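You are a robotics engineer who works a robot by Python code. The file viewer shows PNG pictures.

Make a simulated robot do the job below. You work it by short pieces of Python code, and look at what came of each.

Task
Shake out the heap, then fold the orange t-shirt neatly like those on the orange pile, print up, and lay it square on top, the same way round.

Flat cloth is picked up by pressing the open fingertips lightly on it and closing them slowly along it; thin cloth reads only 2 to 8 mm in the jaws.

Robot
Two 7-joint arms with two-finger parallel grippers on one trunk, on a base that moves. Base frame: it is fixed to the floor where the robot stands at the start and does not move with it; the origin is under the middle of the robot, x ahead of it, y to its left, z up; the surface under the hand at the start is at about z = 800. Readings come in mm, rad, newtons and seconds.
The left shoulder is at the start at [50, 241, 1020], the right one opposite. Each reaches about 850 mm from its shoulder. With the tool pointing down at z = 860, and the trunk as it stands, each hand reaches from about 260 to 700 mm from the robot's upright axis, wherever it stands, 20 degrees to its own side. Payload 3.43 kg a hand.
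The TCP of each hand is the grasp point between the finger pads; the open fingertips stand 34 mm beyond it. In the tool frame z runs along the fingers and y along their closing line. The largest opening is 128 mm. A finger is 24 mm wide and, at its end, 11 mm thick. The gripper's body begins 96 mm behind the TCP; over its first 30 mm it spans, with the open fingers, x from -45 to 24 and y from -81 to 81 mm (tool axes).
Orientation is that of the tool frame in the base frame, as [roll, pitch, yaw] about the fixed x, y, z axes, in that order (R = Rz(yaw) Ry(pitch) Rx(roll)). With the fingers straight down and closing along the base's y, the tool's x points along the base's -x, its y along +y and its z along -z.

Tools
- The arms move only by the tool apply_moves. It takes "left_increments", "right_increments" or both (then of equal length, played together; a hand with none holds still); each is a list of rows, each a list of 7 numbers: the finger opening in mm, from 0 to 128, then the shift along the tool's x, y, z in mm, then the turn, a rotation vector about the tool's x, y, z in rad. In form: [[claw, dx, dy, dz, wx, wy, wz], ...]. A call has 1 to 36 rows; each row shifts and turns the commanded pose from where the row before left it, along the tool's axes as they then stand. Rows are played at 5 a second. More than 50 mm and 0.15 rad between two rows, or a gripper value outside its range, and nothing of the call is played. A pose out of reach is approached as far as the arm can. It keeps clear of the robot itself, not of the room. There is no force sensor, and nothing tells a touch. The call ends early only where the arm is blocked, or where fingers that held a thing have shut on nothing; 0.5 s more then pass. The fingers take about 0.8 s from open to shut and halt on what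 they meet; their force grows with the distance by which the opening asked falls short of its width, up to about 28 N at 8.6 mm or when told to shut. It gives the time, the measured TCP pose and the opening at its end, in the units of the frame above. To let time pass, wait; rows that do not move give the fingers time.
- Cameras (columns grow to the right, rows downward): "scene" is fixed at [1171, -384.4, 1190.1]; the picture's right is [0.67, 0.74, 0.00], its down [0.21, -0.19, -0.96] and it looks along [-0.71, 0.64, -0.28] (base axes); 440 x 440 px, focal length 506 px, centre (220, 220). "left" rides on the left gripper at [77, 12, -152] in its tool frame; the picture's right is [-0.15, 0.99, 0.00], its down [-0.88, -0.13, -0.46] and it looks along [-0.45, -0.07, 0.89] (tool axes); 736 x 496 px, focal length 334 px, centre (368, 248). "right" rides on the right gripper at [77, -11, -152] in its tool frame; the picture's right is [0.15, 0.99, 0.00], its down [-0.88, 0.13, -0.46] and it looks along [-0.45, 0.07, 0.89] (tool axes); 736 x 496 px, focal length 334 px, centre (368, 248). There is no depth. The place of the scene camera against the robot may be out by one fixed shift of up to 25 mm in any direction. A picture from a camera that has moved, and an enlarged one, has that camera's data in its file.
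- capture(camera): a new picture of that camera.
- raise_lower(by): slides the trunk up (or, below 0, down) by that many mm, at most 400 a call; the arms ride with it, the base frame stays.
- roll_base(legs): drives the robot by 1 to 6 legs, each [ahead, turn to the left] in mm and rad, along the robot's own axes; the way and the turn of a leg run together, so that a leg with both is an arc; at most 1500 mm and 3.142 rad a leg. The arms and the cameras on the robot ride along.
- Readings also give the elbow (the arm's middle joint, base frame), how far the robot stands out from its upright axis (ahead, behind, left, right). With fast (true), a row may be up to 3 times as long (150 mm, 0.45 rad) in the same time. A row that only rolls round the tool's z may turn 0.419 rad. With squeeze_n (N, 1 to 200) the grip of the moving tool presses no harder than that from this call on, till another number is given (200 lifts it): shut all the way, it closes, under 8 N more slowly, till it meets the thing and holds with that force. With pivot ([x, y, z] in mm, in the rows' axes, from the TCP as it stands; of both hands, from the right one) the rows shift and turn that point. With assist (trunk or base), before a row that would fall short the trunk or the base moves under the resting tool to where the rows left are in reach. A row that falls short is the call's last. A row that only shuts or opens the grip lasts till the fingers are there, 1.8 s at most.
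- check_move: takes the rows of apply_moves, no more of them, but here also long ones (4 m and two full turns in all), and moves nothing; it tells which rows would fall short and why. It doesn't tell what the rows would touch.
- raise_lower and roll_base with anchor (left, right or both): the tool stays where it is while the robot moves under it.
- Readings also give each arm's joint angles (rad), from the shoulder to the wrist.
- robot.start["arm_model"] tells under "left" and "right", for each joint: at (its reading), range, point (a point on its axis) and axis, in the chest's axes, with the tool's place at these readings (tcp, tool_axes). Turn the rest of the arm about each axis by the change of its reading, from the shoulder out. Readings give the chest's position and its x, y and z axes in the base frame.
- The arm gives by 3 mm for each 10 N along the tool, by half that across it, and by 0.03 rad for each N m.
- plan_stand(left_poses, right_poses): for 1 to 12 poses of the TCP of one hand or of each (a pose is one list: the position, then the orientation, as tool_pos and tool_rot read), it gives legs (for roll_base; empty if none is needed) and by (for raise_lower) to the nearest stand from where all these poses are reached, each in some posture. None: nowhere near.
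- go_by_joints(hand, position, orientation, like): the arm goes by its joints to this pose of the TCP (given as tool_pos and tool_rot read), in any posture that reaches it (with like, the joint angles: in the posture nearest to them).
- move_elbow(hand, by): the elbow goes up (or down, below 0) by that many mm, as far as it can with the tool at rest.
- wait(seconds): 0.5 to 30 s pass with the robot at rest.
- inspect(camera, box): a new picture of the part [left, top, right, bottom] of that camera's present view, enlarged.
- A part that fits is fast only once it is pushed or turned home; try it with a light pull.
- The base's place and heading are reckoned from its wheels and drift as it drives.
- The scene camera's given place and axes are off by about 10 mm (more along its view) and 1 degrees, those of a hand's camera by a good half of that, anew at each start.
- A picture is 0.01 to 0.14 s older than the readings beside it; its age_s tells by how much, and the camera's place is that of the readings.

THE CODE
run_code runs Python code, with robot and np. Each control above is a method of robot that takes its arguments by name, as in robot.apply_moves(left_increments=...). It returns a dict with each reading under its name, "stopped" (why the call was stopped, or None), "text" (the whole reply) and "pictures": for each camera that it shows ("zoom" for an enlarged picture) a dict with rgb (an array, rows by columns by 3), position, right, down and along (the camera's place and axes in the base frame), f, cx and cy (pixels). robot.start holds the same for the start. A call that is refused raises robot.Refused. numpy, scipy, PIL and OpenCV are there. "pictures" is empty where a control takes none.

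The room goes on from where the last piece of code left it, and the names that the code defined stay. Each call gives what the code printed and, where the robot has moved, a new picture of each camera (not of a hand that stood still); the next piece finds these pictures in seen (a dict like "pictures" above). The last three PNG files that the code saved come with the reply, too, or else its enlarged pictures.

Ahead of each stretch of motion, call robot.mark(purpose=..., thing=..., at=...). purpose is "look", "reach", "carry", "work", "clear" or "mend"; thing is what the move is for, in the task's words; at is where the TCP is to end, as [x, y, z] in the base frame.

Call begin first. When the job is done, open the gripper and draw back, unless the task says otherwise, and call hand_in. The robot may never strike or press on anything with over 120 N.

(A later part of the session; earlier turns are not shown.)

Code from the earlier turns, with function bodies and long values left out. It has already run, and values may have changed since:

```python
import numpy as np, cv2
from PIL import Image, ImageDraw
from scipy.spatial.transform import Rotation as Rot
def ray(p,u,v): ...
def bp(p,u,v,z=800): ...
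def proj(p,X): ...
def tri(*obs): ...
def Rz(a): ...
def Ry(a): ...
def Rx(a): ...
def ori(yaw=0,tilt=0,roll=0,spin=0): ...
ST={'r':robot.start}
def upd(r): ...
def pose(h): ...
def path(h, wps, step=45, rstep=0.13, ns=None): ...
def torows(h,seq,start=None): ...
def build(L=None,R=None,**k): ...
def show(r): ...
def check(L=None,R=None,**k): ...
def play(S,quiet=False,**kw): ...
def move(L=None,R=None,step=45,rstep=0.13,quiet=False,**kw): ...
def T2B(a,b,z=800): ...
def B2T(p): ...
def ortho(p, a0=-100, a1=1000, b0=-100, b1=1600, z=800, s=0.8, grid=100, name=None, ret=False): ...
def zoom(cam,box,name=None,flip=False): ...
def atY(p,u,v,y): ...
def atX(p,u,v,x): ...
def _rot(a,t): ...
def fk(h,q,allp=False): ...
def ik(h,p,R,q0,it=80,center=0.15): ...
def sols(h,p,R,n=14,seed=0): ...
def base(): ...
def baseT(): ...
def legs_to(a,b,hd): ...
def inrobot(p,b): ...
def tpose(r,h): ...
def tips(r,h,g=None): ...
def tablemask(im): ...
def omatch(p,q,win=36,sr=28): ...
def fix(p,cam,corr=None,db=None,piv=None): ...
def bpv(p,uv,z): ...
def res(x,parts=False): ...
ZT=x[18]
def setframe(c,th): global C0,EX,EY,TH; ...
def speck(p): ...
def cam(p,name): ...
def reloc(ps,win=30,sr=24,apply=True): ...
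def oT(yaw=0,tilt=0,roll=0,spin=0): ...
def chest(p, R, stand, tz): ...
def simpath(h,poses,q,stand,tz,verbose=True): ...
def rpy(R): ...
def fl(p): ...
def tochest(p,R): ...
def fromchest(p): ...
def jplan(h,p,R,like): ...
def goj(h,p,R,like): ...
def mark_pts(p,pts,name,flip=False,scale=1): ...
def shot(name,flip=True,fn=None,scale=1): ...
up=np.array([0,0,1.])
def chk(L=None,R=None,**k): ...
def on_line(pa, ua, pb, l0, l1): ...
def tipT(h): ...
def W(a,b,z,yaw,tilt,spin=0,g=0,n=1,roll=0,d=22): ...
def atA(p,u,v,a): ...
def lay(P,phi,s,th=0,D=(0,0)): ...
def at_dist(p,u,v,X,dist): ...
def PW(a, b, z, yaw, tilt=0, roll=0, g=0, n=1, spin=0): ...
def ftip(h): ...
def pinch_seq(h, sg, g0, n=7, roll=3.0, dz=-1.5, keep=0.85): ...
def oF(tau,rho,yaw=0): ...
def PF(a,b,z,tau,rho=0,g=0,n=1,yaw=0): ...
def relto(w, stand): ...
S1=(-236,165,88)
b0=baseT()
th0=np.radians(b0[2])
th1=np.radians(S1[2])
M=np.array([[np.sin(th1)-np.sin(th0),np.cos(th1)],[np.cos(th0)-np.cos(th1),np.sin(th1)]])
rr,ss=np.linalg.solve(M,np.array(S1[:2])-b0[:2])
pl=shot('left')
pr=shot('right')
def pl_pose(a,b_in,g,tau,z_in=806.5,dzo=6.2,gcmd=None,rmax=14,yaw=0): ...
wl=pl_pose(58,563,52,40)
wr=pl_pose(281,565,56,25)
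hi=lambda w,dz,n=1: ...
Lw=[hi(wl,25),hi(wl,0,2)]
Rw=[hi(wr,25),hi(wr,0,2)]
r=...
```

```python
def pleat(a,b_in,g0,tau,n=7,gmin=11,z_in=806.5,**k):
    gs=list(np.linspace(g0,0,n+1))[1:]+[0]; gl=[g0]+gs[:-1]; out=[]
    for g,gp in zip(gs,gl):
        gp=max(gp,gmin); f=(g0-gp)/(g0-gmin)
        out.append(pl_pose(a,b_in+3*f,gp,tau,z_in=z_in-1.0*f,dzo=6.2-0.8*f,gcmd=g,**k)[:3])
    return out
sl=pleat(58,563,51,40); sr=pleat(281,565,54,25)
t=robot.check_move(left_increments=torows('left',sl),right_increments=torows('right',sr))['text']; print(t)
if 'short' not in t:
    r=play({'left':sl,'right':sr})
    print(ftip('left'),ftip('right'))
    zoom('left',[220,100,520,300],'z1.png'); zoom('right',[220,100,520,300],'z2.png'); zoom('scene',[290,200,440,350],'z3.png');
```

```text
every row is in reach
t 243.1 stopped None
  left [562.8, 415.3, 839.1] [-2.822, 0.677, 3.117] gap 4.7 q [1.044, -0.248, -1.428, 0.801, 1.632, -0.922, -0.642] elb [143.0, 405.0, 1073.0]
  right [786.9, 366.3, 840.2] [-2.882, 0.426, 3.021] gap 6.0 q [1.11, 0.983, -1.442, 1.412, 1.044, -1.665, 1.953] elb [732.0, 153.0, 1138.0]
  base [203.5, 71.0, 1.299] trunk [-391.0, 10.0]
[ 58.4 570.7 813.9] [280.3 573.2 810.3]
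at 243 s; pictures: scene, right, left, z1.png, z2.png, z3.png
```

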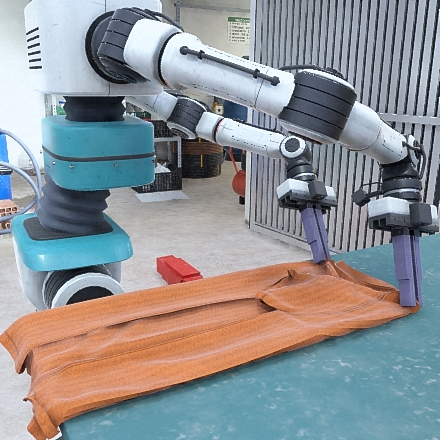

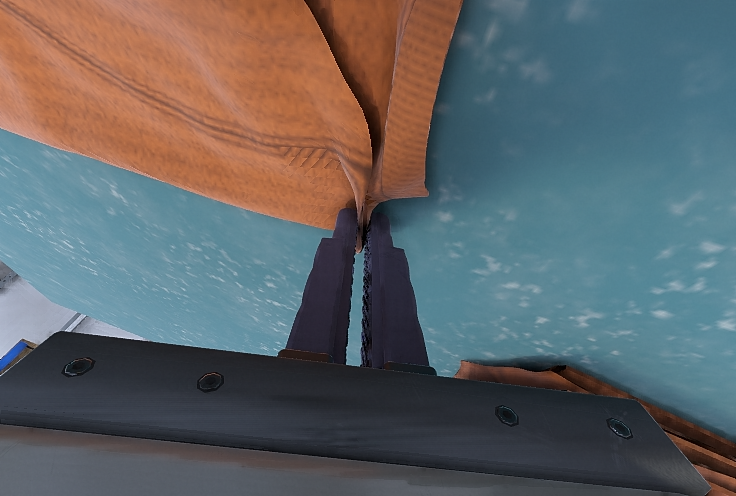

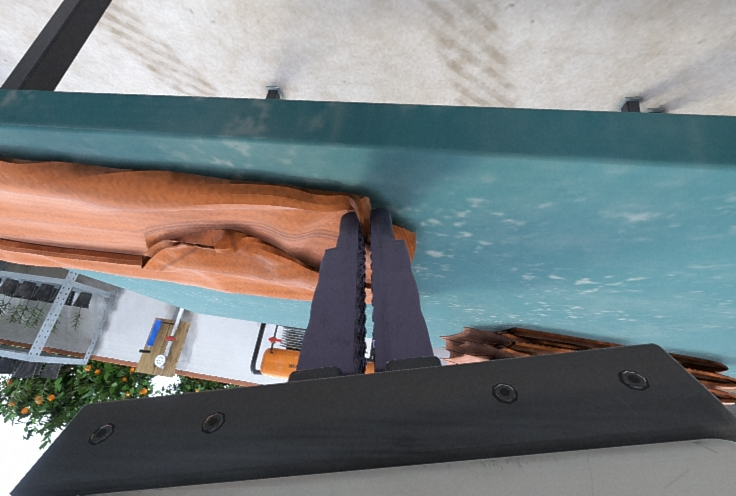

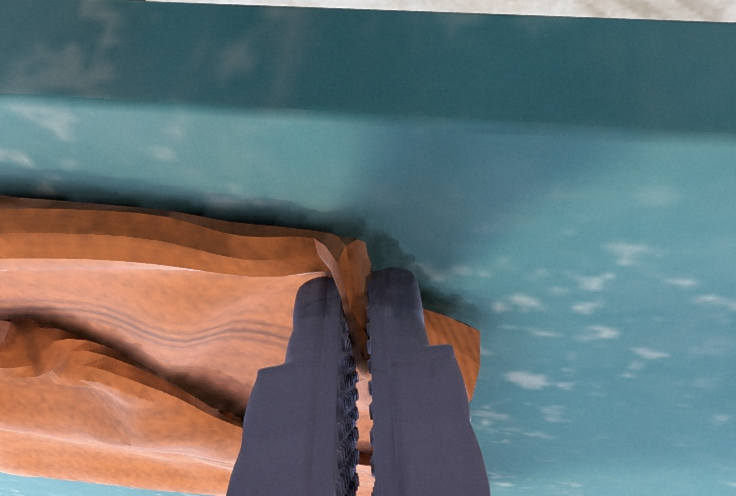

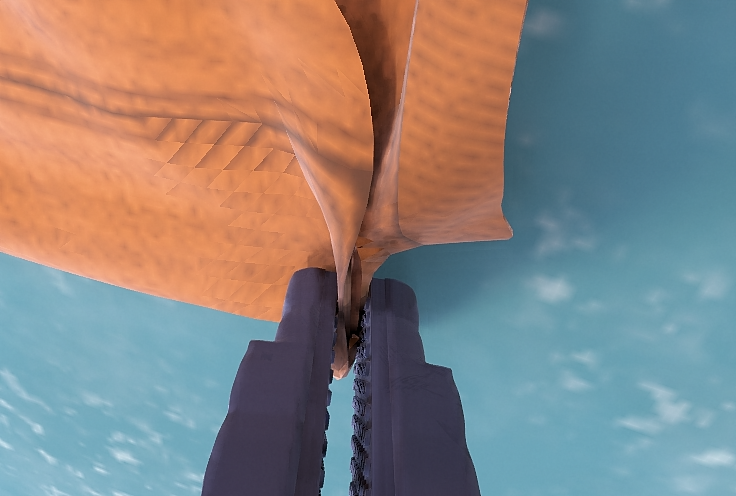

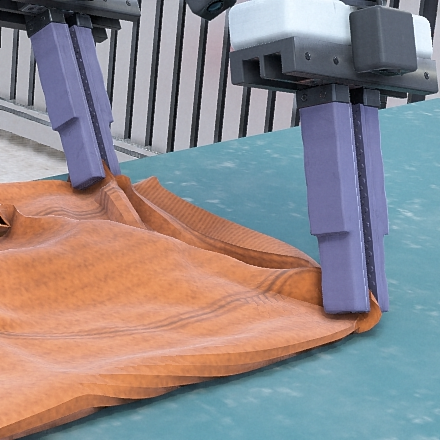

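```python
Lw=[PF(58,560,848,40,-11),PF(57,522,915,40,-5),PF(57,468,985,40,0)]
Rw=[PF(281,562,845,25,-11),PF(281,524,912,25,-5),PF(281,470,982,25,0)]
robot.mark(purpose='work',thing='fold the orange t-shirt in half',at=[float(v) for v in Lw[-1][0]])
if chk(L=Lw,R=Rw,step=30):
    r=move(L=Lw,R=Rw,step=30)
    zoom('scene',[140,100,440,400],'z3.png');
    # reach test for the later, farther posture
    print(chk(L=[PF(60,600,985,40,5)],R=[PF(284,602,982,25,5)]))
```

```text
9 every row is in reach
t 246.1 stopped None
  left [537.8, 310.1, 1008.0] [3.142, 0.695, 2.91] gap 4.3 q [1.381, -0.106, -1.506, 1.667, 1.222, -0.997, 0.264] elb [114.0, 458.9, 1162.0]
  right [764.8, 259.4, 1011.4] [-3.14, 0.429, 2.915] gap 5.8 q [1.248, 1.566, -1.223, 2.183, 1.216, -1.822, 2.098] elb [753.0, -7.0, 1219.0]
  base [203.5, 71.0, 1.299] trunk [-391.0, 10.0]
3 every row is in reach
True
at 246 s; pictures: scene, right, left, z3.png
```

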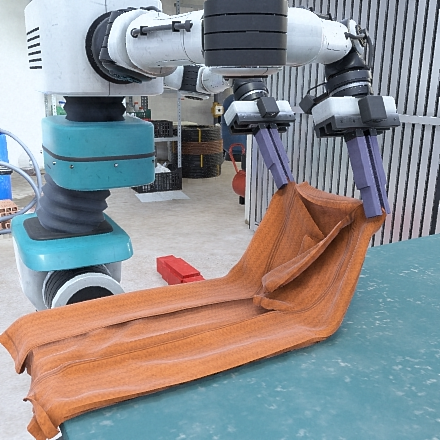

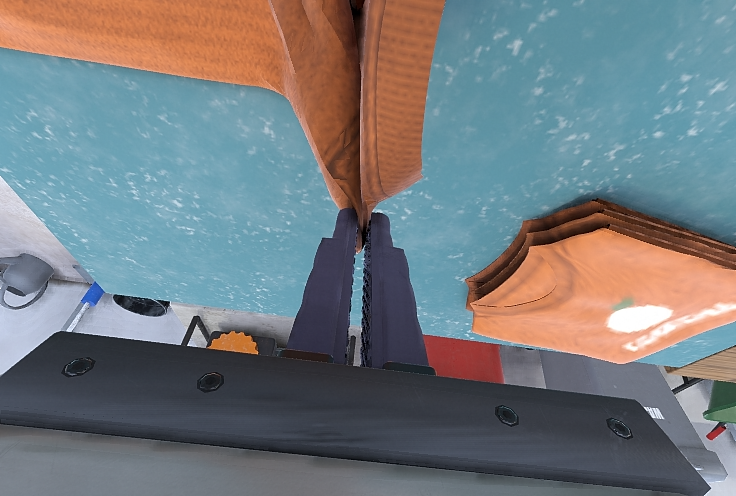

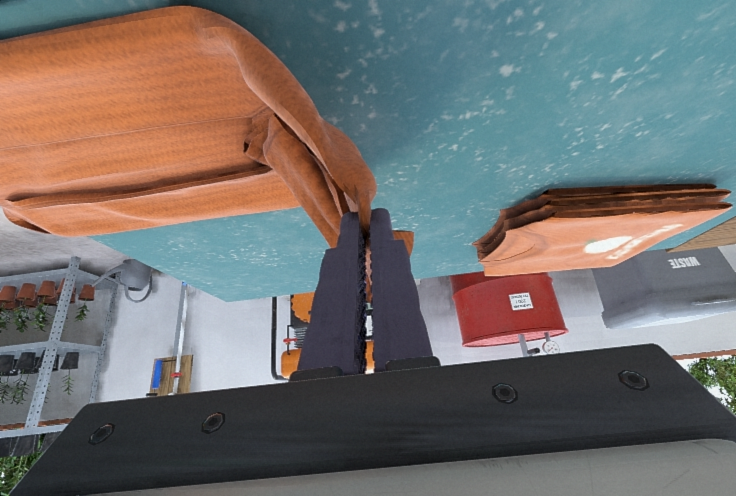

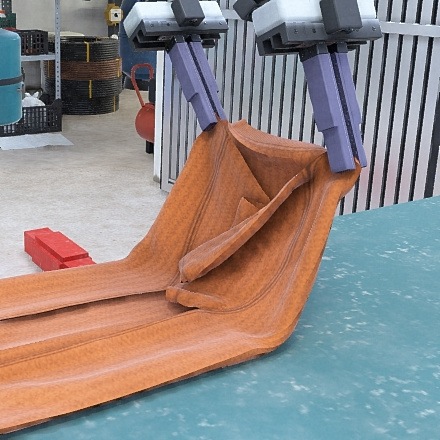

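```python
robot.mark(purpose='work',thing='fold the orange t-shirt in half',at=[float(v) for v in T2B(57,150,1008)])
b0=baseT()
r=upd(robot.roll_base(legs=[[-135.,float(np.radians(90-b0[2]))]],anchor='both')); show(r)
print(baseT(),ftip('left'),ftip('right'))
if not r['stopped']:
    r=upd(robot.roll_base(legs=[[-315.,0.]])); show(r)
    print(baseT(),ftip('left'),ftip('right'))
pl=shot('left'); pr=shot('right'); reloc([pl,pr])
print(baseT(),ftip('left'),ftip('right'))
shot('scene',fn='s.png',scale=2);
```

```text
t 249.8 stopped None
  left [537.7, 312.4, 1008.4] [3.138, 0.688, 2.909] gap 4.2 q [1.374, -0.211, -1.4, 1.117, 1.508, -1.014, -0.328] elb [94.0, 312.0, 1165.0]
  right [764.9, 263.2, 1011.7] [-3.14, 0.433, 2.917] gap 5.8 q [1.318, 1.223, -1.236, 1.71, 1.1, -1.861, 1.962] elb [722.0, -9.0, 1196.0]
  base [167.2, -59.2, 1.343] trunk [-392.0, 9.0]
[-240.7   25.    90.1] [ 57.  471.2 982.1] [282.2 475.  980.8]
t 252.3 stopped None
  left [470.1, 5.6, 1008.8] [3.136, 0.688, 2.911] gap 4.2 q [1.374, -0.211, -1.4, 1.117, 1.508, -1.014, -0.326] elb [26.0, 5.0, 1165.0]
  right [697.3, -43.5, 1012.0] [-3.14, 0.433, 2.917] gap 5.8 q [1.318, 1.223, -1.236, 1.712, 1.1, -1.861, 1.962] elb [654.0, -315.0, 1196.0]
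  base [103.0, -367.3, 1.342] trunk [-392.0, 9.0]
[-233.1 -289.7   90.1] [ 61.1 157.2 982.5] [286.2 161.  981.1]
reloc n 162 shift [5.8 2.9] deg 0.14 res 4.7 -> 0.7
[-238.8 -293.2   89.9] [ 56.4 152.9 982.5] [281.5 156.1 981.1]
at 252 s; pictures: scene, right, left, s.png
```

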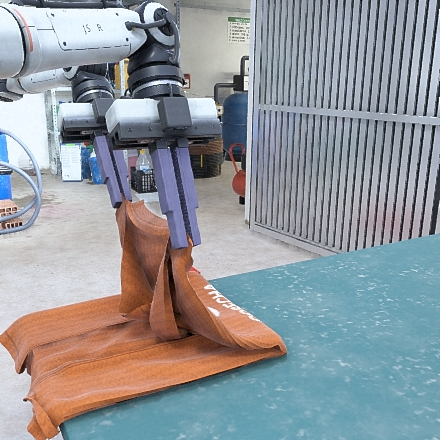

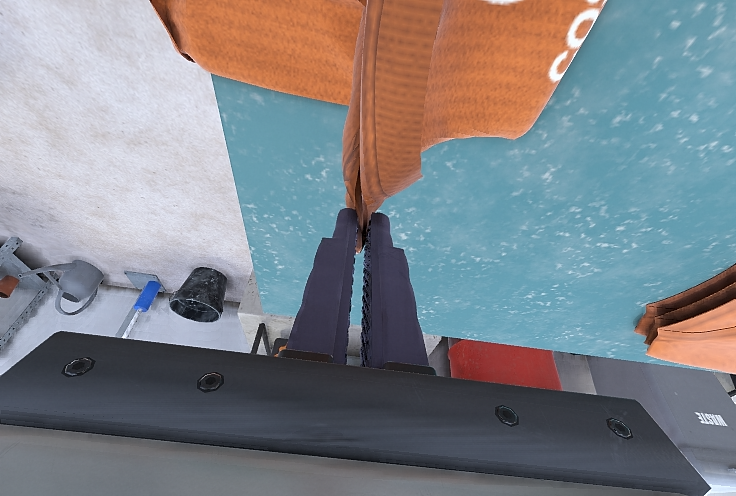

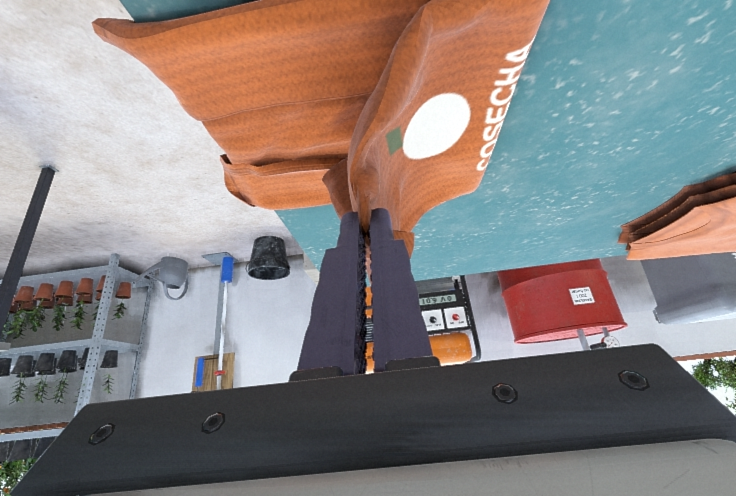

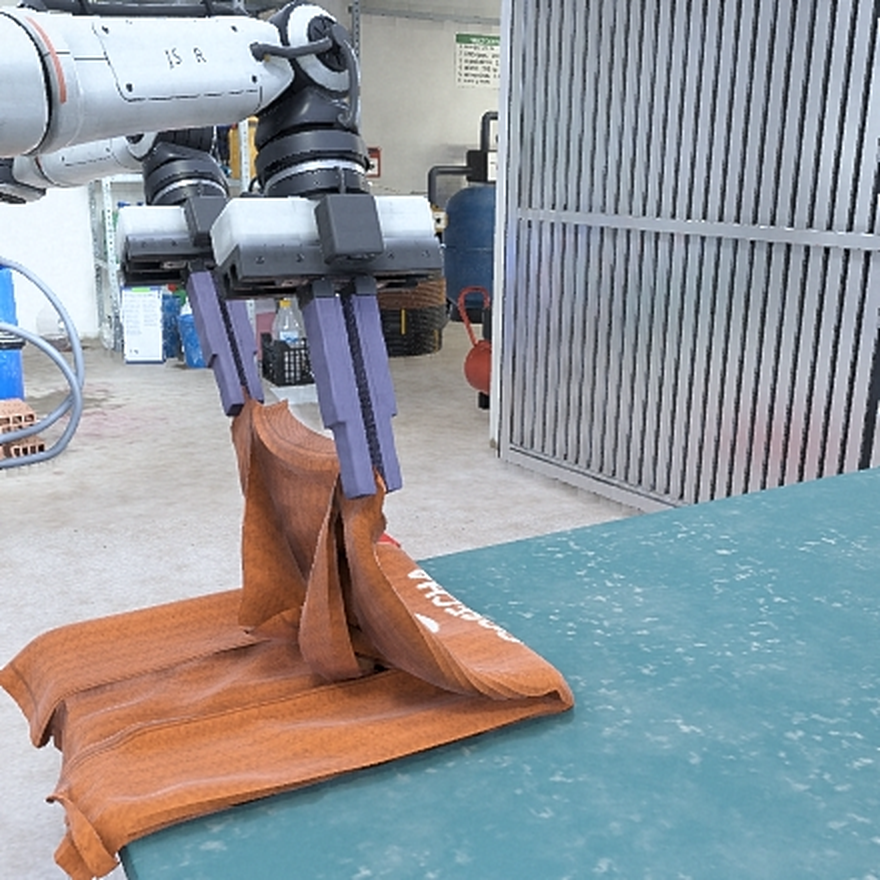

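```python
ps=shot('scene')
zs=cam(zoom('scene',[90,180,310,400],'z1.png'),'scene')
for nm,p,pts in (('L',pl,[(478,188),(548,2)]),('R',pr,[(516,139),(600,10)]),('S',ps,[(287,353)])):
    for u,v in pts: print(nm,u,v,np.round(B2T(bp(p,u,v,810)),0))
A=ortho(pl,-40,360,-100,400,z=812,s=1.6,grid=50); B=ortho(pr,-40,360,-100,400,z=812,s=1.6,grid=50)
I=Image.new('RGB',(1600,640)); I.paste(A,(0,0)); I.paste(B,(800,0)); I.save('o1.png')
```

```text
L 478 188 [315. 309. 810.]
L 548 2 [ 55. 312. 810.]
R 516 139 [303. 300. 810.]
R 600 10 [191. 309. 810.]
S 287 353 [302. 300. 810.]
at 252 s; pictures: z1.png, o1.png
```

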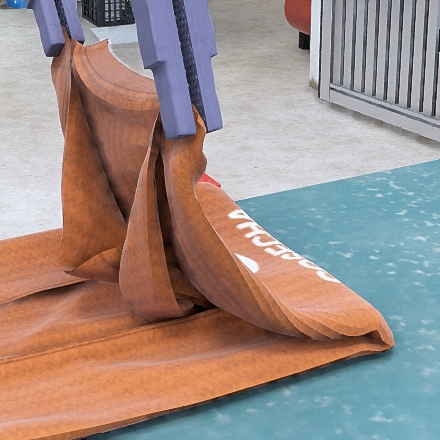

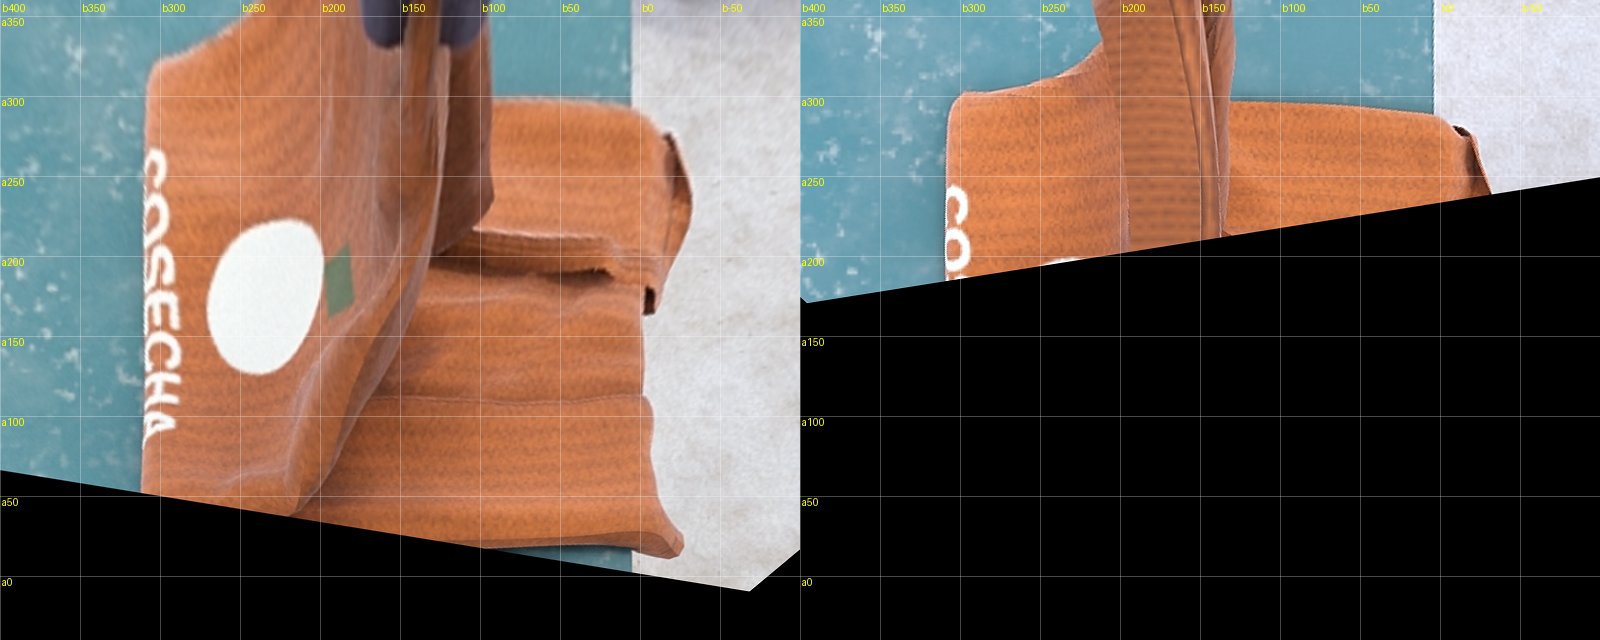

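```python
def laypath(rho,bend=-6,tl=40,tr=25,yl=0,yr=0):
    Lw=[PF(56,122,975,tl,rho*0.25,yaw=yl*.25),PF(55,55,900,tl,rho*0.65,yaw=yl*.65),PF(55,bend,830,tl,rho,yaw=yl)]
    Rw=[PF(281,124,973,tr,rho*0.25,yaw=yr*.25),PF(281,57,897,tr,rho*0.65,yaw=yr*.65),PF(282,bend+2,827,tr,rho,yaw=yr)]
    return Lw,Rw
for rho in (0,15,25,40):
    for tl in (40,50):
        Lw,Rw=laypath(rho,tl=tl); print(rho,tl); chk(L=Lw,R=Rw)
```

```text
0 40
7 every row is in reach
0 50
8 every row is in reach
15 40
7 every row is in reach
15 50
8 every row is in reach
25 40
7 every row is in reach
25 50
8 every row is in reach
40 40
8 left hand would fall short: row 8 (row 8: the arm would meet the robot's body; short by 19.0 mm and 0.052 rad; no clear posture reaches the last pose from here; it does with the base -100.0 mm ahead and 0.0 to the left; it does with the tool turned by [-0.175, 0.157, -0.122] rad about the base axes; with assist the robot looks for a place from which the rows are in reach)
40 50
8 every row is in reach
at 252 s; pictures: scene
```

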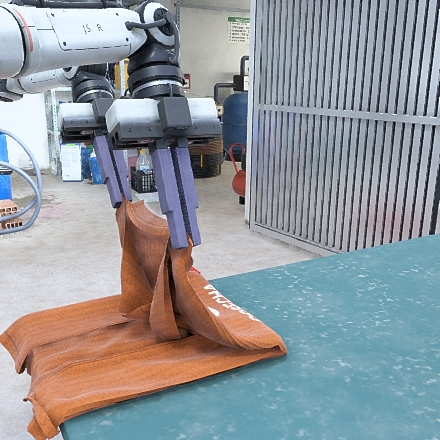

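```python
Lw,Rw=laypath(30,tl=43)
robot.mark(purpose='work',thing='fold the orange t-shirt in half',at=[float(v) for v in Lw[-1][0]])
if chk(L=Lw,R=Rw,step=30):
    r=move(L=Lw,R=Rw,step=30)
    pl=shot('left'); pr=shot('right'); print(ftip('left'),ftip('right'))
    zs=cam(zoom('scene',[0,180,260,440],'z1.png'),'scene')
    A=ortho(pl,-40,360,-100,400,z=820,s=1.6,grid=50); B=ortho(pr,-40,360,-100,400,z=820,s=1.6,grid=50)
    I=Image.new('RGB',(1600,640)); I.paste(A,(0,0)); I.paste(B,(800,0)); I.save('o1.png')
```

```text
10 every row is in reach
t 254.9 stopped None
  left [428.5, -160.6, 851.6] [2.477, 0.632, 2.48] gap 4.3 q [0.963, -0.18, -1.894, 1.684, 0.147, -1.007, 0.496] elb [5.0, -42.0, 1043.0]
  right [657.6, -214.6, 853.9] [2.576, 0.375, 2.689] gap 5.6 q [0.888, 1.817, -1.854, 2.356, 0.063, -0.991, 3.005] elb [637.0, -485.0, 1252.1]
  base [102.9, -367.7, 1.342] trunk [-392.0, 9.0]
[ 54.9  -6.2 830. ] [281.5  -4.1 827.2]
at 255 s; pictures: scene, right, left, z1.png, o1.png
```

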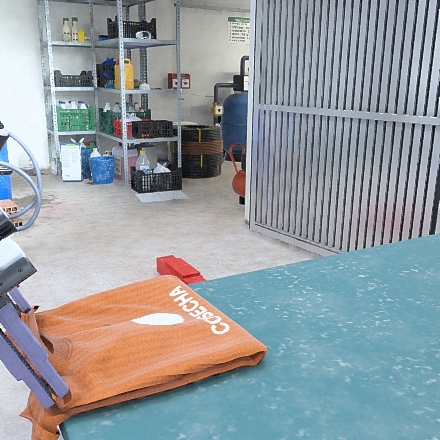

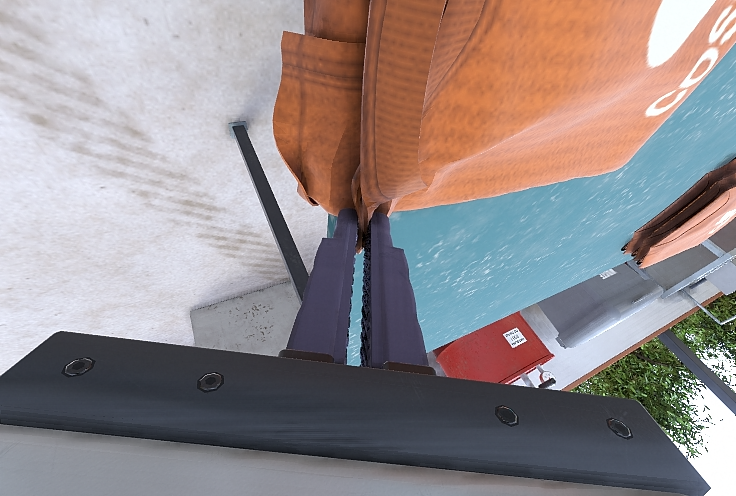

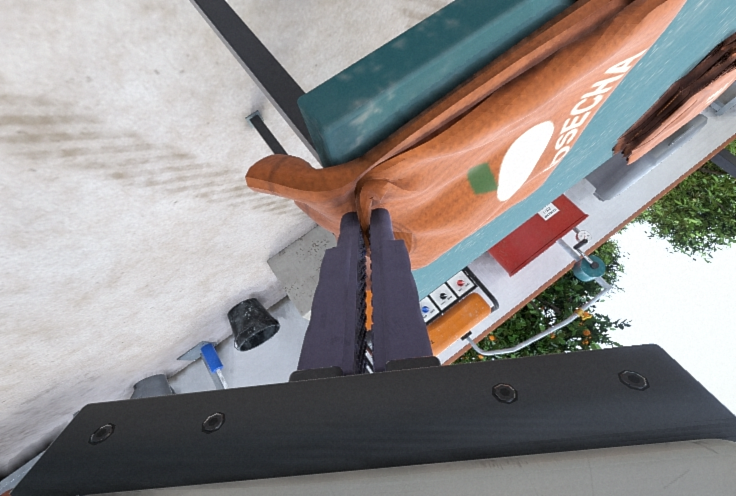

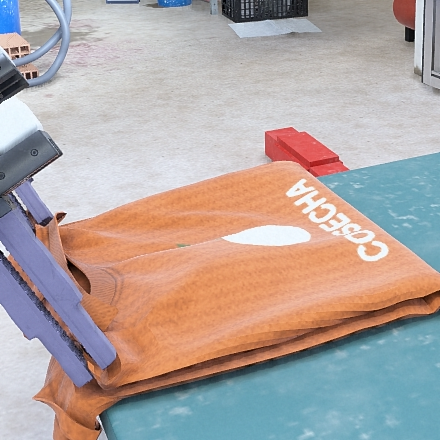

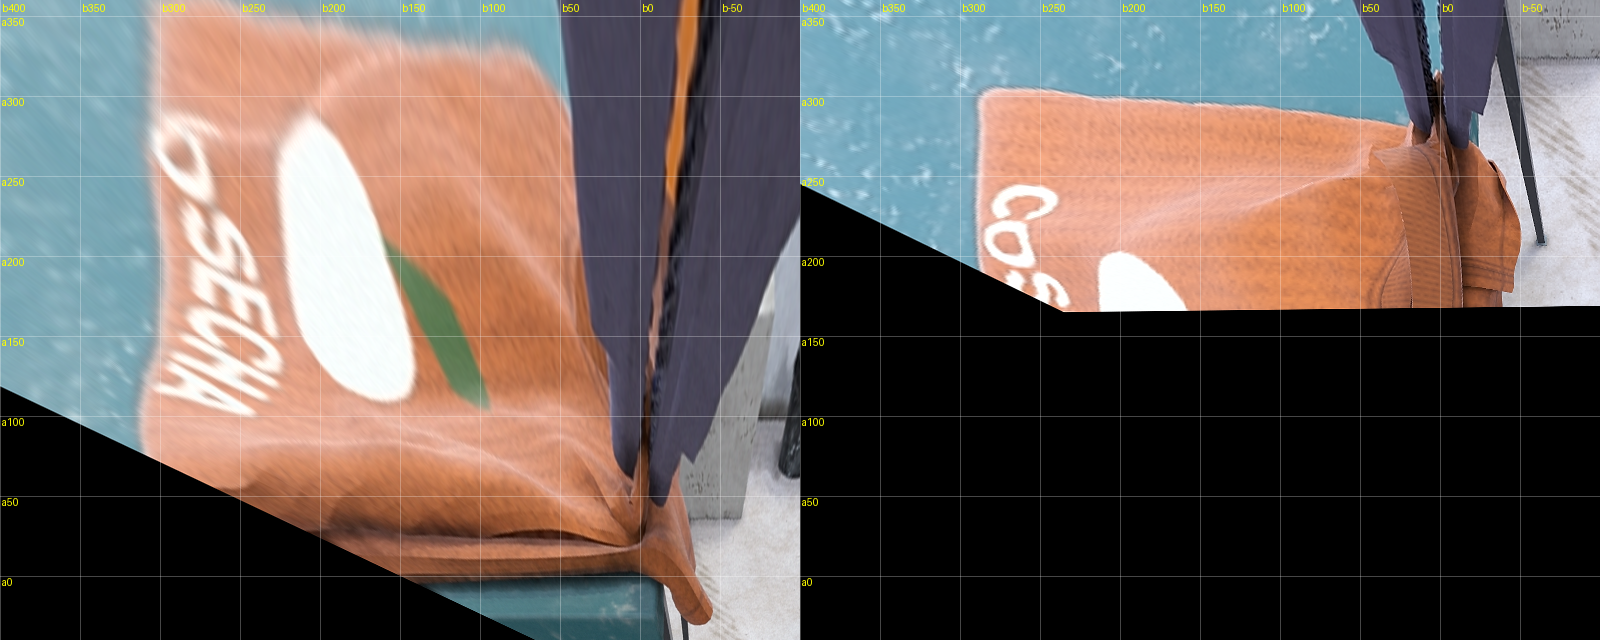

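```python
ps=shot('scene')
for u,v in [(266,352),(176,276)]: print('S',np.round(B2T(bp(ps,u,v,812 if u>200 else 825)),0))
print('R far corner',np.round(B2T(bp(pr,627,164,815)),0), tri((pr,627,164),(ps,266,351)))
for u,v in [(247,180),(275,155),(322,168),(358,178)]:
    print('L',u,v,atA(pl,u,v,20))
zs=cam(zoom('scene',[0,340,100,440],'z1.png'),'scene')
zr=cam(zoom('right',[230,0,530,240],'z2.png'),'right')
zl=cam(zoom('left',[220,100,480,290],'z3.png'),'left')
```

```text
S [289. 273. 812.]
S [ 11. 265. 825.]
R far corner [306. 305. 815.] (array([748. ,  63. , 821.4]), [4.6, 4.6])
L 247 180 [ 20.  -46.5 781.7]
L 275 155 [ 20.  -26.4 777.8]
L 322 168 [ 20.  -10.6 801.4]
L 358 178 [ 20.    0.9 818.5]
at 255 s; pictures: z1.png, z2.png, z3.png
```

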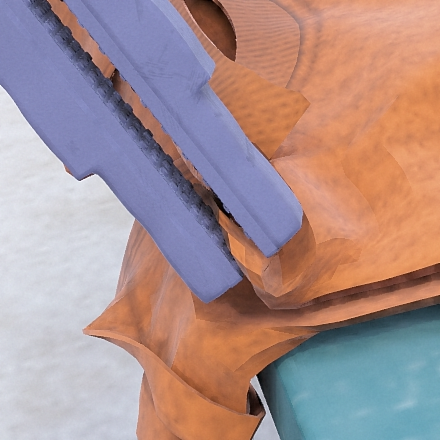

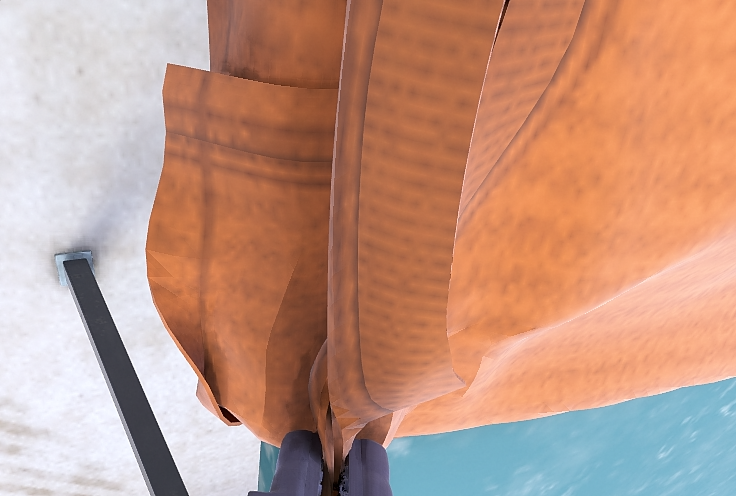

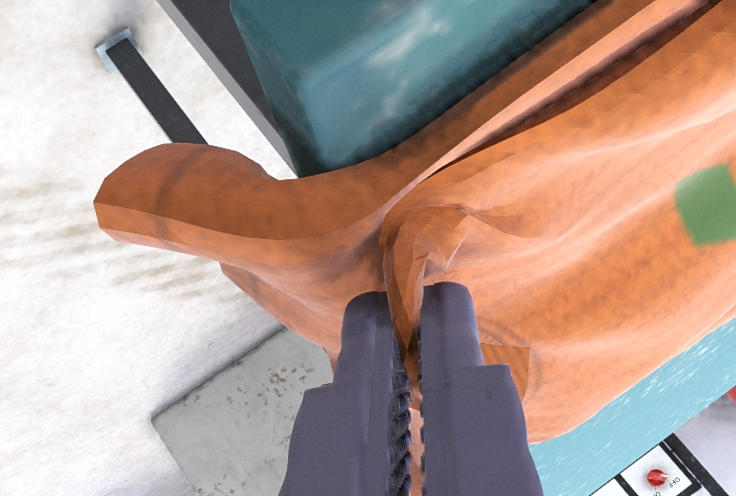

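```python
def relpath(bl=-45,rho=12):
    Lw=[PF(55,-20,826,43,25,36,2),PF(55,bl,826,44,rho,44,2),PF(55,bl-5,900,44,rho-4,50)]
    Rw=[PF(282,-18,823,25,25,36,2),PF(282,bl,823,25,rho,44,2),PF(282,bl-5,900,25,rho-4,50)]
    return Lw,Rw
for bl,rho in ((-55,15),(-55,5),(-45,12),(-40,5)):
    Lw,Rw=relpath(bl,rho); chk(L=Lw,R=Rw)
```

```text
6 every row is in reach
7 every row is in reach
6 every row is in reach
7 every row is in reach
at 255 s; pictures: scene
```

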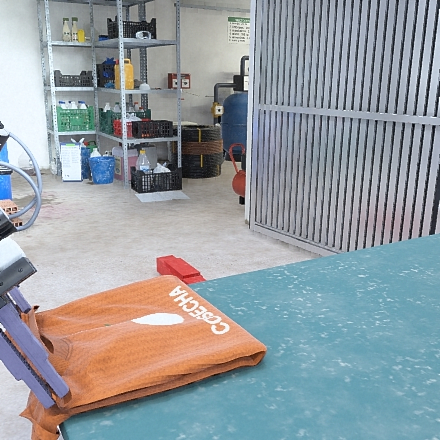

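```python
Lw,Rw=relpath(-58,15)
Lw=[(*pose('left'),18,1)]+Lw; Rw=[(*pose('right'),18,1)]+Rw
robot.mark(purpose='clear',thing='folded orange t-shirt',at=[float(v) for v in Lw[-1][0]])
if chk(L=Lw,R=Rw):
    r=move(L=Lw,R=Rw)
    pl=shot('left'); pr=shot('right'); print(ftip('left'),ftip('right'))
    zs=cam(zoom('scene',[0,200,240,440],'z1.png'),'scene')
```

```text
7 every row is in reach
t 262.3 stopped None
  left [416.8, -209.1, 924.1] [2.88, 0.751, 2.737] gap 49.8 q [1.058, -0.176, -1.712, 1.859, 0.55, -1.07, 0.508] elb [9.0, -25.0, 1070.0]
  right [647.7, -262.6, 929.8] [2.927, 0.426, 2.824] gap 49.7 q [0.89, 2.047, -1.48, 2.513, 0.792, -1.161, 2.414] elb [606.0, -527.0, 1300.0]
  base [102.9, -367.7, 1.342] trunk [-392.0, 9.0]
[ 54.9 -63.7 900.1] [282.6 -62.6 899.5]
at 263 s; pictures: scene, right, left, z1.png
```

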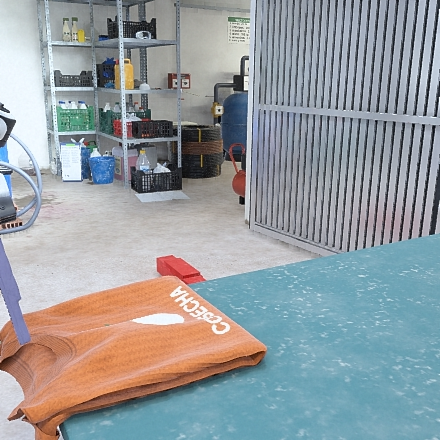

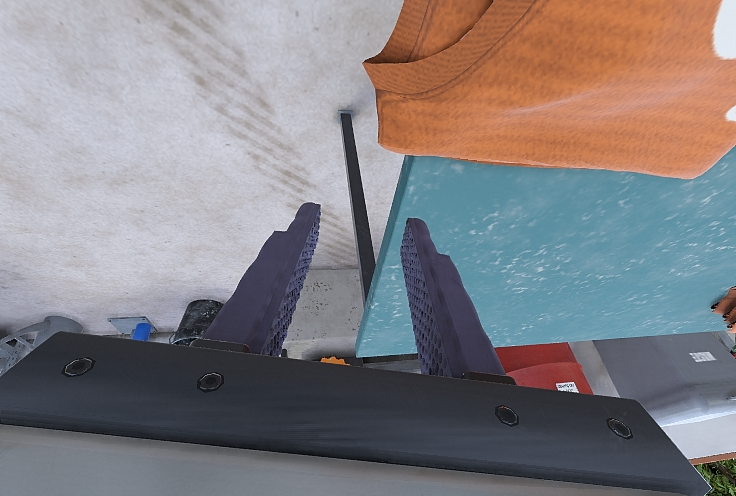

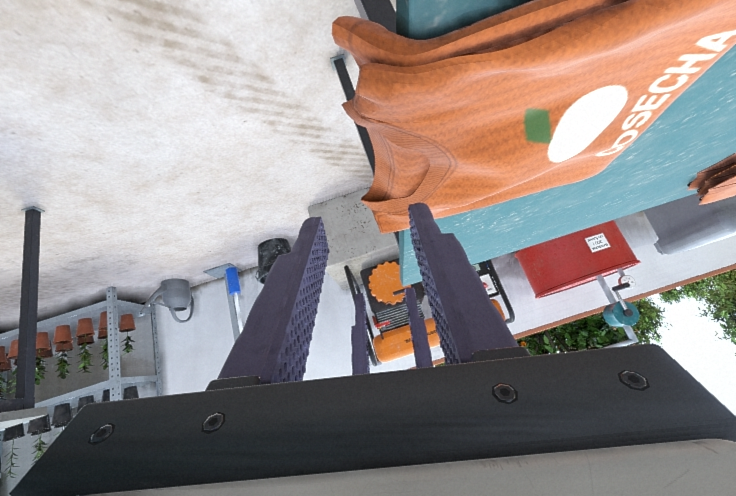

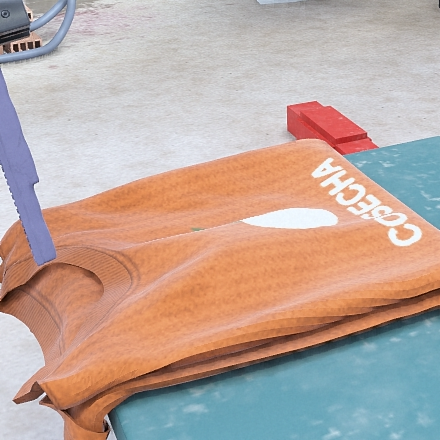

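```python
zl=cam(zoom('left',[310,0,736,260],'z1.png',True),'left')
zr=cam(zoom('right',[340,0,736,230],'z2.png',True),'right')
zs=cam(zoom('scene',[100,250,280,430],'z3.png'),'scene')
print(zl['rgb'].shape,zr['rgb'].shape,zs['rgb'].shape)
print(B2T(zl['position']),B2T(zr['position']),B2T(zs['position']))
```

```text
(496, 736, 3) (496, 736, 3) (440, 440, 3)
[-131.4  -68.5  977. ] [ 133.6  -96.6 1029.5] [ 796.1  -90.1 1177.4]
at 263 s; pictures: z1.png, z2.png, z3.png
```

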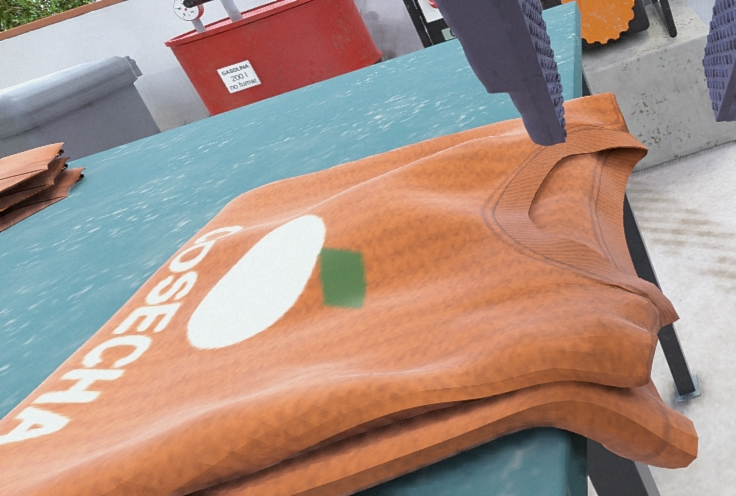

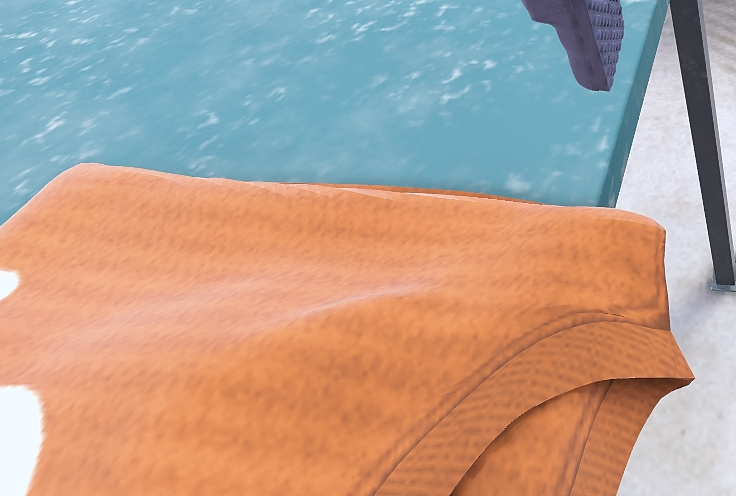

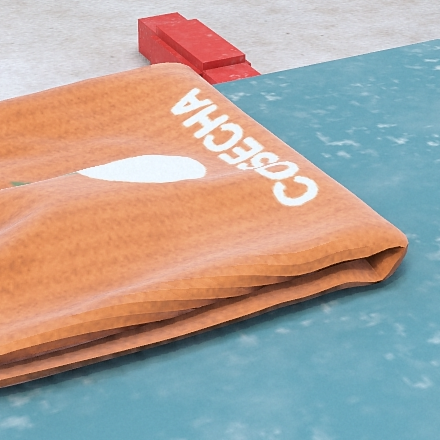

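```python
from scipy.ndimage import gaussian_filter as gf
def sweep(p1,p2,a0,a1,b0,b1,zs,s=1.0,win=9):
    sc=[]
    for z in zs:
        im=[]
        for p in (p1,p2):
            g=ortho(p,a0,a1,b0,b1,z=z,s=s,ret=True).astype('f4').mean(2); g=gf(g,1.0)-gf(g,4); im.append(g)
        n=gf(im[0]*im[1],win)/np.sqrt(gf(im[0]**2,win)*gf(im[1]**2,win)+1e-3); sc.append(n)
    sc=np.array(sc); return np.array(zs)[sc.argmax(0)],sc.max(0)
Z,Cf=sweep(zl,zr,130,310,-40,290,np.arange(805,860,1.0))
for a in range(290,140,-15):
    print(a,' '.join(('%3d'%(Z[310-a,290-b]-ZT) if Cf[310-a,290-b]>0.4 else '  .') for b in range(270,-30,-20)))
P=lambda p,u,v:(p,736-u,496-v)
print('leaf corner',B2T(tri(P(zl,364,252),(zs,11,181))[0]))
print('near shoulder',atA(zl,736-645,496-384,35),'near hem',atA(zl,736-696,496-455,20))
for nm,l_,r_ in (('far collar tip',(648,150),(694,378)),('far shoulder',(614,94),(664,228)),('far neck/shoulder',(628,130),(670,330)),('far fold corner',(265,185),(82,164))):
    X,e=tri(P(zl,*l_),P(zr,*r_)); print(nm,B2T(X),e)
```

```text
290   .  31  32  31  30  30  30  29  29  13  13  24   .   .  36
275   .  31  32  31  30  30  30  29  29   .  26  24   .   .   .
260   .   .   .   .   .   .   .   .   .   .   .   .   .   .   .
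245   .   .  27  27   .  47   .  46   .   .   .   .   .   .   .
230   .   .  27   .   .   .   .  32  32   .  38   .   .   .   .
215   .   .   .   .   .   .   .   .   .  40  38   .   .   .   .
200   .   .   .   .   .   .   .   .   .   .   .   .   .  17   .
185   .   .   .   .   .   .   .  39   .   .   .   .   .   .  28
170   .   .   .   .   .   .   .   .   .  58  59   .   .   .   .
155   .   .   .   .   .   .   .   .   .  58  59   .   .   .   .
leaf corner [136.7  96.  830.7]
near shoulder [ 35.  -33.9 798.9] near hem [ 20.  -44.8 776. ]
far collar tip [234.4 -55.8 788.7] [0.1, 0.1]
far shoulder [276.2 -42.7 820.9] [0.4, 0.4]
far neck/shoulder [244.5 -46.7 803.3] [0.5, 0.5]
far fold corner [285.  235.6 836.4] [3.7, 3.7]
at 263 s; pictures: none, as the robot has not moved
```

```python
PO=np.array([503.5,715.]); PSI=-8.7
def P2T(v,u,psi=None,o=None):
    s=np.radians(PSI if psi is None else psi); o=PO if o is None else o
    return o+np.array([np.cos(s),np.sin(s)])*v+np.array([-np.sin(s),np.cos(s)])*u
def PC(a,b,z,tau,rho,g=0,n=1,yaw=0,dn=0,flip=0):
    # as PF, dn: extra downward slope of the fingers, flip: half a turn about the tool axis
    R=oF(tau,rho,yaw); zt=R[:,2]; ax=np.cross(up,zt); ax/=max(1e-9,np.linalg.norm(ax))
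    R=Rot.from_rotvec(ax*np.radians(dn)).as_matrix()@R
    if flip: R=R@Rz(180)
    return (T2B(a,b,z)-R[:,2]*34,R,g,n)
def lay(h,tau,flip=0,r0=35):
    v=-96 if h=='left' else 117; out=[]
    for u,hh,rho,dn in ((325,300,r0,0),(200,200,45,0),(100,95,60,3),(27,14,68,8 if h=='left' else 4)):
        out.append(PC(*P2T(v,u),850+hh,tau,rho,yaw=PSI,dn=dn,flip=flip))
    return out
def wd(h,w,stand,tz):
    pc,Rc=chest(w[0],w[1],stand,tz); return pc-Rc[:,2]*236-np.array([50,241 if h=='left' else -241,0])
res=[]
for tl,tr in ((60,40),(60,45),(70,45),(55,50)):
  for r0 in (30,45):
    Ls=lay('left',tl,r0=r0); Rs=lay('right',tr,r0=r0); best=[]
    for hd in range(0,61,5):
        for b in range(560,1001,20):
            for tz in (0,50,100,150,200):
                st=(-215,b,hd); d=[np.linalg.norm(wd(h,w,st,tz)) for h,S in (('left',Ls),('right',Rs)) for w in S]
                best.append((max(d),hd,b,tz,np.round(d).tolist()))
    best.sort(); print(tl,tr,r0,best[0]); print('     ',[x for x in best if x[3]>=100][0])
```

```text
60 40 30 (np.float64(621.64994366967), 50, 760, 50, [620.0, 572.0, 585.0, 620.0, 622.0, 490.0, 439.0, 447.0])
      (np.float64(622.6066816909998), 45, 760, 100, [588.0, 553.0, 579.0, 623.0, 621.0, 495.0, 454.0, 469.0])
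60 40 45 (np.float64(604.6999131871605), 45, 720, 100, [580.0, 547.0, 565.0, 605.0, 604.0, 509.0, 458.0, 466.0])
      (np.float64(604.6999131871605), 45, 720, 100, [580.0, 547.0, 565.0, 605.0, 604.0, 509.0, 458.0, 466.0])
60 45 30 (np.float64(614.7399777954088), 50, 720, 100, [611.0, 563.0, 578.0, 615.0, 613.0, 481.0, 433.0, 444.0])
      (np.float64(614.7399777954088), 50, 720, 100, [611.0, 563.0, 578.0, 615.0, 613.0, 481.0, 433.0, 444.0])
60 45 45 (np.float64(601.5394220235077), 45, 740, 50, [591.0, 554.0, 566.0, 602.0, 601.0, 500.0, 439.0, 438.0])
      (np.float64(604.2589902052277), 40, 740, 100, [559.0, 533.0, 559.0, 603.0, 604.0, 509.0, 458.0, 465.0])
70 45 30 (np.float64(600.8381628562142), 50, 780, 50, [594.0, 552.0, 566.0, 601.0, 599.0, 471.0, 424.0, 435.0])
      (np.float64(601.3230589385535), 50, 740, 100, [588.0, 547.0, 562.0, 598.0, 601.0, 474.0, 430.0, 445.0])
70 45 45 (np.float64(587.693561874076), 45, 740, 100, [561.0, 530.0, 549.0, 588.0, 585.0, 491.0, 443.0, 454.0])
      (np.float64(587.693561874076), 45, 740, 100, [561.0, 530.0, 549.0, 588.0, 585.0, 491.0, 443.0, 454.0])
55 50 30 (np.float64(622.7492495432516), 45, 720, 100, [606.0, 560.0, 579.0, 620.0, 623.0, 491.0, 438.0, 444.0])
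      (np.float64(622.7492495432516), 45, 720, 100, [606.0, 560.0, 579.0, 620.0, 623.0, 491.0, 438.0, 444.0])
55 50 45 (np.float64(608.7124730027738), 45, 720, 50, [605.0, 566.0, 574.0, 609.0, 605.0, 499.0, 432.0, 427.0])
      (np.float64(609.774752125387), 40, 720, 100, [573.0, 543.0, 566.0, 609.0, 610.0, 510.0, 454.0, 456.0])
at 263 s; pictures: none, as the robot has not moved
```

```python
SG=(-440,-245,32); SP=(-212,735,43); TZ=100
def lay(h,tau,flip=0,r0=42):
    v=-96 if h=='left' else 117; out=[]
    for u,hh,rho,dn in ((298,280,r0,0),(200,195,48,0),(100,95,58,4),(27,14,66,12 if h=='left' else 5)):
        out.append(PC(*P2T(v,u),850+hh,tau,rho,yaw=PSI,dn=dn,flip=flip))
    return out
def grasp(h,tau,flip):
    a=62 if h=='left' else 275
    return [PC(a-50,-70,930,tau,80,flip=flip),PC(a-20,-30,800,tau,92,flip=flip),PC(a,-12,803,tau,90,flip=flip),PC(a,30,950,tau,60,flip=flip),PC(a,60,1190,tau,42,flip=flip)]
for h,tau in (('left',68),('right',45)):
    for flip in (0,1):
        print(h,'flip',flip)
        q=np.array(ST['r'][h+'_joint angles'])
        q=simpath(h,[w[:2] for w in grasp(h,tau,flip)],q,SG,TZ)
        q=simpath(h,[w[:2] for w in lay(h,tau,flip)],q,SP,TZ)
```

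```text
left flip 0
   [-20. -83. 932.] [1.08, 0.05, -1.82, 1.98, -0.48, -1.82, 0.21] worst 0 end 0 minmargin 0.19(j6)
   [ 10. -43. 800.] [0.76, 0.12, -1.8, 1.53, -0.87, -1.46, 0.24] worst 0 end 0 minmargin 0.52(j2)
   [ 30. -25. 803.] [0.66, 0.15, -1.61, 1.5, -0.95, -1.3, 0.2] worst 0 end 0 minmargin 0.55(j2)
   [ 30.  19. 956.] [0.73, 0.26, -1.17, 2.01, -0.41, -1.32, 0.03] worst 0 end 0 minmargin 0.50(j4)
   [  30.   51. 1199.] [1.26, 0.12, -0.72, 1.99, 0.29, -1.69, -0.06] worst 0 end 0 minmargin 0.32(j6)
   [ 421. 1020. 1139.] [1.46, -0.2, -1.08, 1.07, 0.5, -0.85, -0.09] worst 0 end 0 minmargin 0.20(j2)
   [ 406.  923. 1054.] [1.35, -0.28, -1.33, 1.22, 0.17, -0.94, 0.24] worst 0 end 0 minmargin 0.12(j2)
   [391. 823. 954.] [1.18, -0.4, -1.56, 1.11, -0.07, -1.04, 0.34] worst 83 end 83 minmargin 0.00(j2)
   [382. 750. 876.] [0.92, -0.4, -1.58, 0.96, -0.22, -1.1, 0.18] worst 237 end 237 minmargin 0.00(j2)
left flip 1
   [-20. -83. 932.] [-0.3, -0.36, -0.83, 1.98, -1.23, -0.61, 2.39] worst 4 end 0 minmargin 0.04(j2)
   [ 10. -43. 800.] [0.03, -0.05, -0.9, 1.53, -1.58, -0.73, 3.0] worst 19 end 19 minmargin 0.00(j7)
   [ 30. -25. 803.] [0.07, -0.07, -0.84, 1.5, -1.53, -0.67, 3.0] worst 18 end 18 minmargin 0.00(j7)
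   [ 30.  19. 956.] [0.14, -0.23, -0.62, 2.01, -0.56, -0.93, 2.4] worst 0 end 0 minmargin 0.17(j2)
   [  30.   51. 1199.] [0.99, -0.31, -0.39, 1.99, -0.12, -1.74, 2.56] worst 0 end 0 minmargin 0.09(j2)
   [ 421. 1020. 1139.] [1.23, -0.4, -0.62, 1.07, 0.21, -0.96, 2.68] worst 0 end 0 minmargin 0.00(j2)
   [ 406.  923. 1054.] [1.03, -0.4, -0.95, 1.22, -0.07, -0.96, 2.96] worst 15 end 15 minmargin 0.00(j2)
   [391. 823. 954.] [0.79, -0.4, -1.17, 1.14, -0.41, -0.97, 3.0] worst 141 end 141 minmargin 0.00(j2)
   [382. 750. 876.] [0.66, -0.4, -1.31, 0.98, -0.51, -1.03, 3.0] worst 255 end 255 minmargin 0.00(j2)
right flip 0
   [201. -94. 934.] [0.53, 0.84, -0.78, 1.93, -0.22, -0.62, 2.63] worst 35 end 0 minmargin 0.37(j7)
   [231. -54. 799.] [0.25, 0.17, -0.21, 1.31, -0.54, 0.1, 2.35] worst 0 end 0 minmargin 0.57(j2)
   [251. -36. 803.] [0.35, 0.19, -0.28, 1.22, -0.31, 0.07, 2.14] worst 0 end 0 minmargin 0.59(j2)
   [251.   9. 962.] [0.88, 0.44, -0.76, 1.56, 0.21, -0.92, 1.86] worst 0 end 0 minmargin 0.84(j2)
   [ 251.   44. 1208.] [1.62, 0.18, -0.82, 1.08, 0.57, -1.42, 1.47] worst 0 end 0 minmargin 0.58(j2)
   [ 638.  980. 1148.] [1.57, 0.48, -0.82, 0.81, 0.55, -1.17, 1.37] worst 0 end 0 minmargin 0.77(j4)
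   [ 623.  881. 1061.] [1.15, 0.89, -0.71, 1.4, 0.62, -1.09, 1.59] worst 0 end 0 minmargin 0.92(j6)
   [608. 780. 960.] [0.6, 1.24, -0.54, 1.62, 0.69, -0.69, 1.85] worst 0 end 0 minmargin 0.89(j4)
   [597. 706. 877.] [-0.08, 1.3, -0.15, 1.6, 0.39, -0.28, 2.23] worst 0 end 0 minmargin 0.77(j7)
right flip 1
   [201. -94. 934.] [0.88, 0.98, -1.24, 1.93, -0.38, -0.69, -0.1] worst 53 end 0 minmargin 0.58(j4)
   [231. -54. 799.] [0.55, 0.58, -1.02, 1.31, -1.44, -0.5, 0.76] worst 0 end 0 minmargin 0.98(j2)
   [251. -36. 803.] [0.62, 0.53, -1.02, 1.22, -1.41, -0.45, 0.73] worst 0 end 0 minmargin 0.93(j2)
   [251.   9. 962.] [1.33, 0.64, -1.47, 1.56, 0.28, -0.81, -0.7] worst 0 end 0 minmargin 0.95(j4)
   [ 251.   44. 1208.] [1.88, 0.31, -1.38, 1.08, 1.0, -1.21, -1.46] worst 0 end 0 minmargin 0.71(j2)
   [ 638.  980. 1148.] [1.76, 0.56, -1.36, 0.81, 0.92, -1.04, -1.61] worst 0 end 0 minmargin 0.77(j4)
   [ 623.  881. 1061.] [1.52, 1.03, -1.33, 1.4, 0.8, -0.92, -1.32] worst 0 end 0 minmargin 1.09(j6)
   [608. 780. 960.] [1.2, 1.36, -1.31, 1.62, 0.65, -0.56, -1.02] worst 0 end 0 minmargin 0.89(j4)
   [597. 706. 877.] [0.74, 1.49, -1.19, 1.6, -0.26, -0.26, -0.01] worst 0 end 0 minmargin 0.91(j4)
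at 263 s; pictures: none, as the robot has not moved
```

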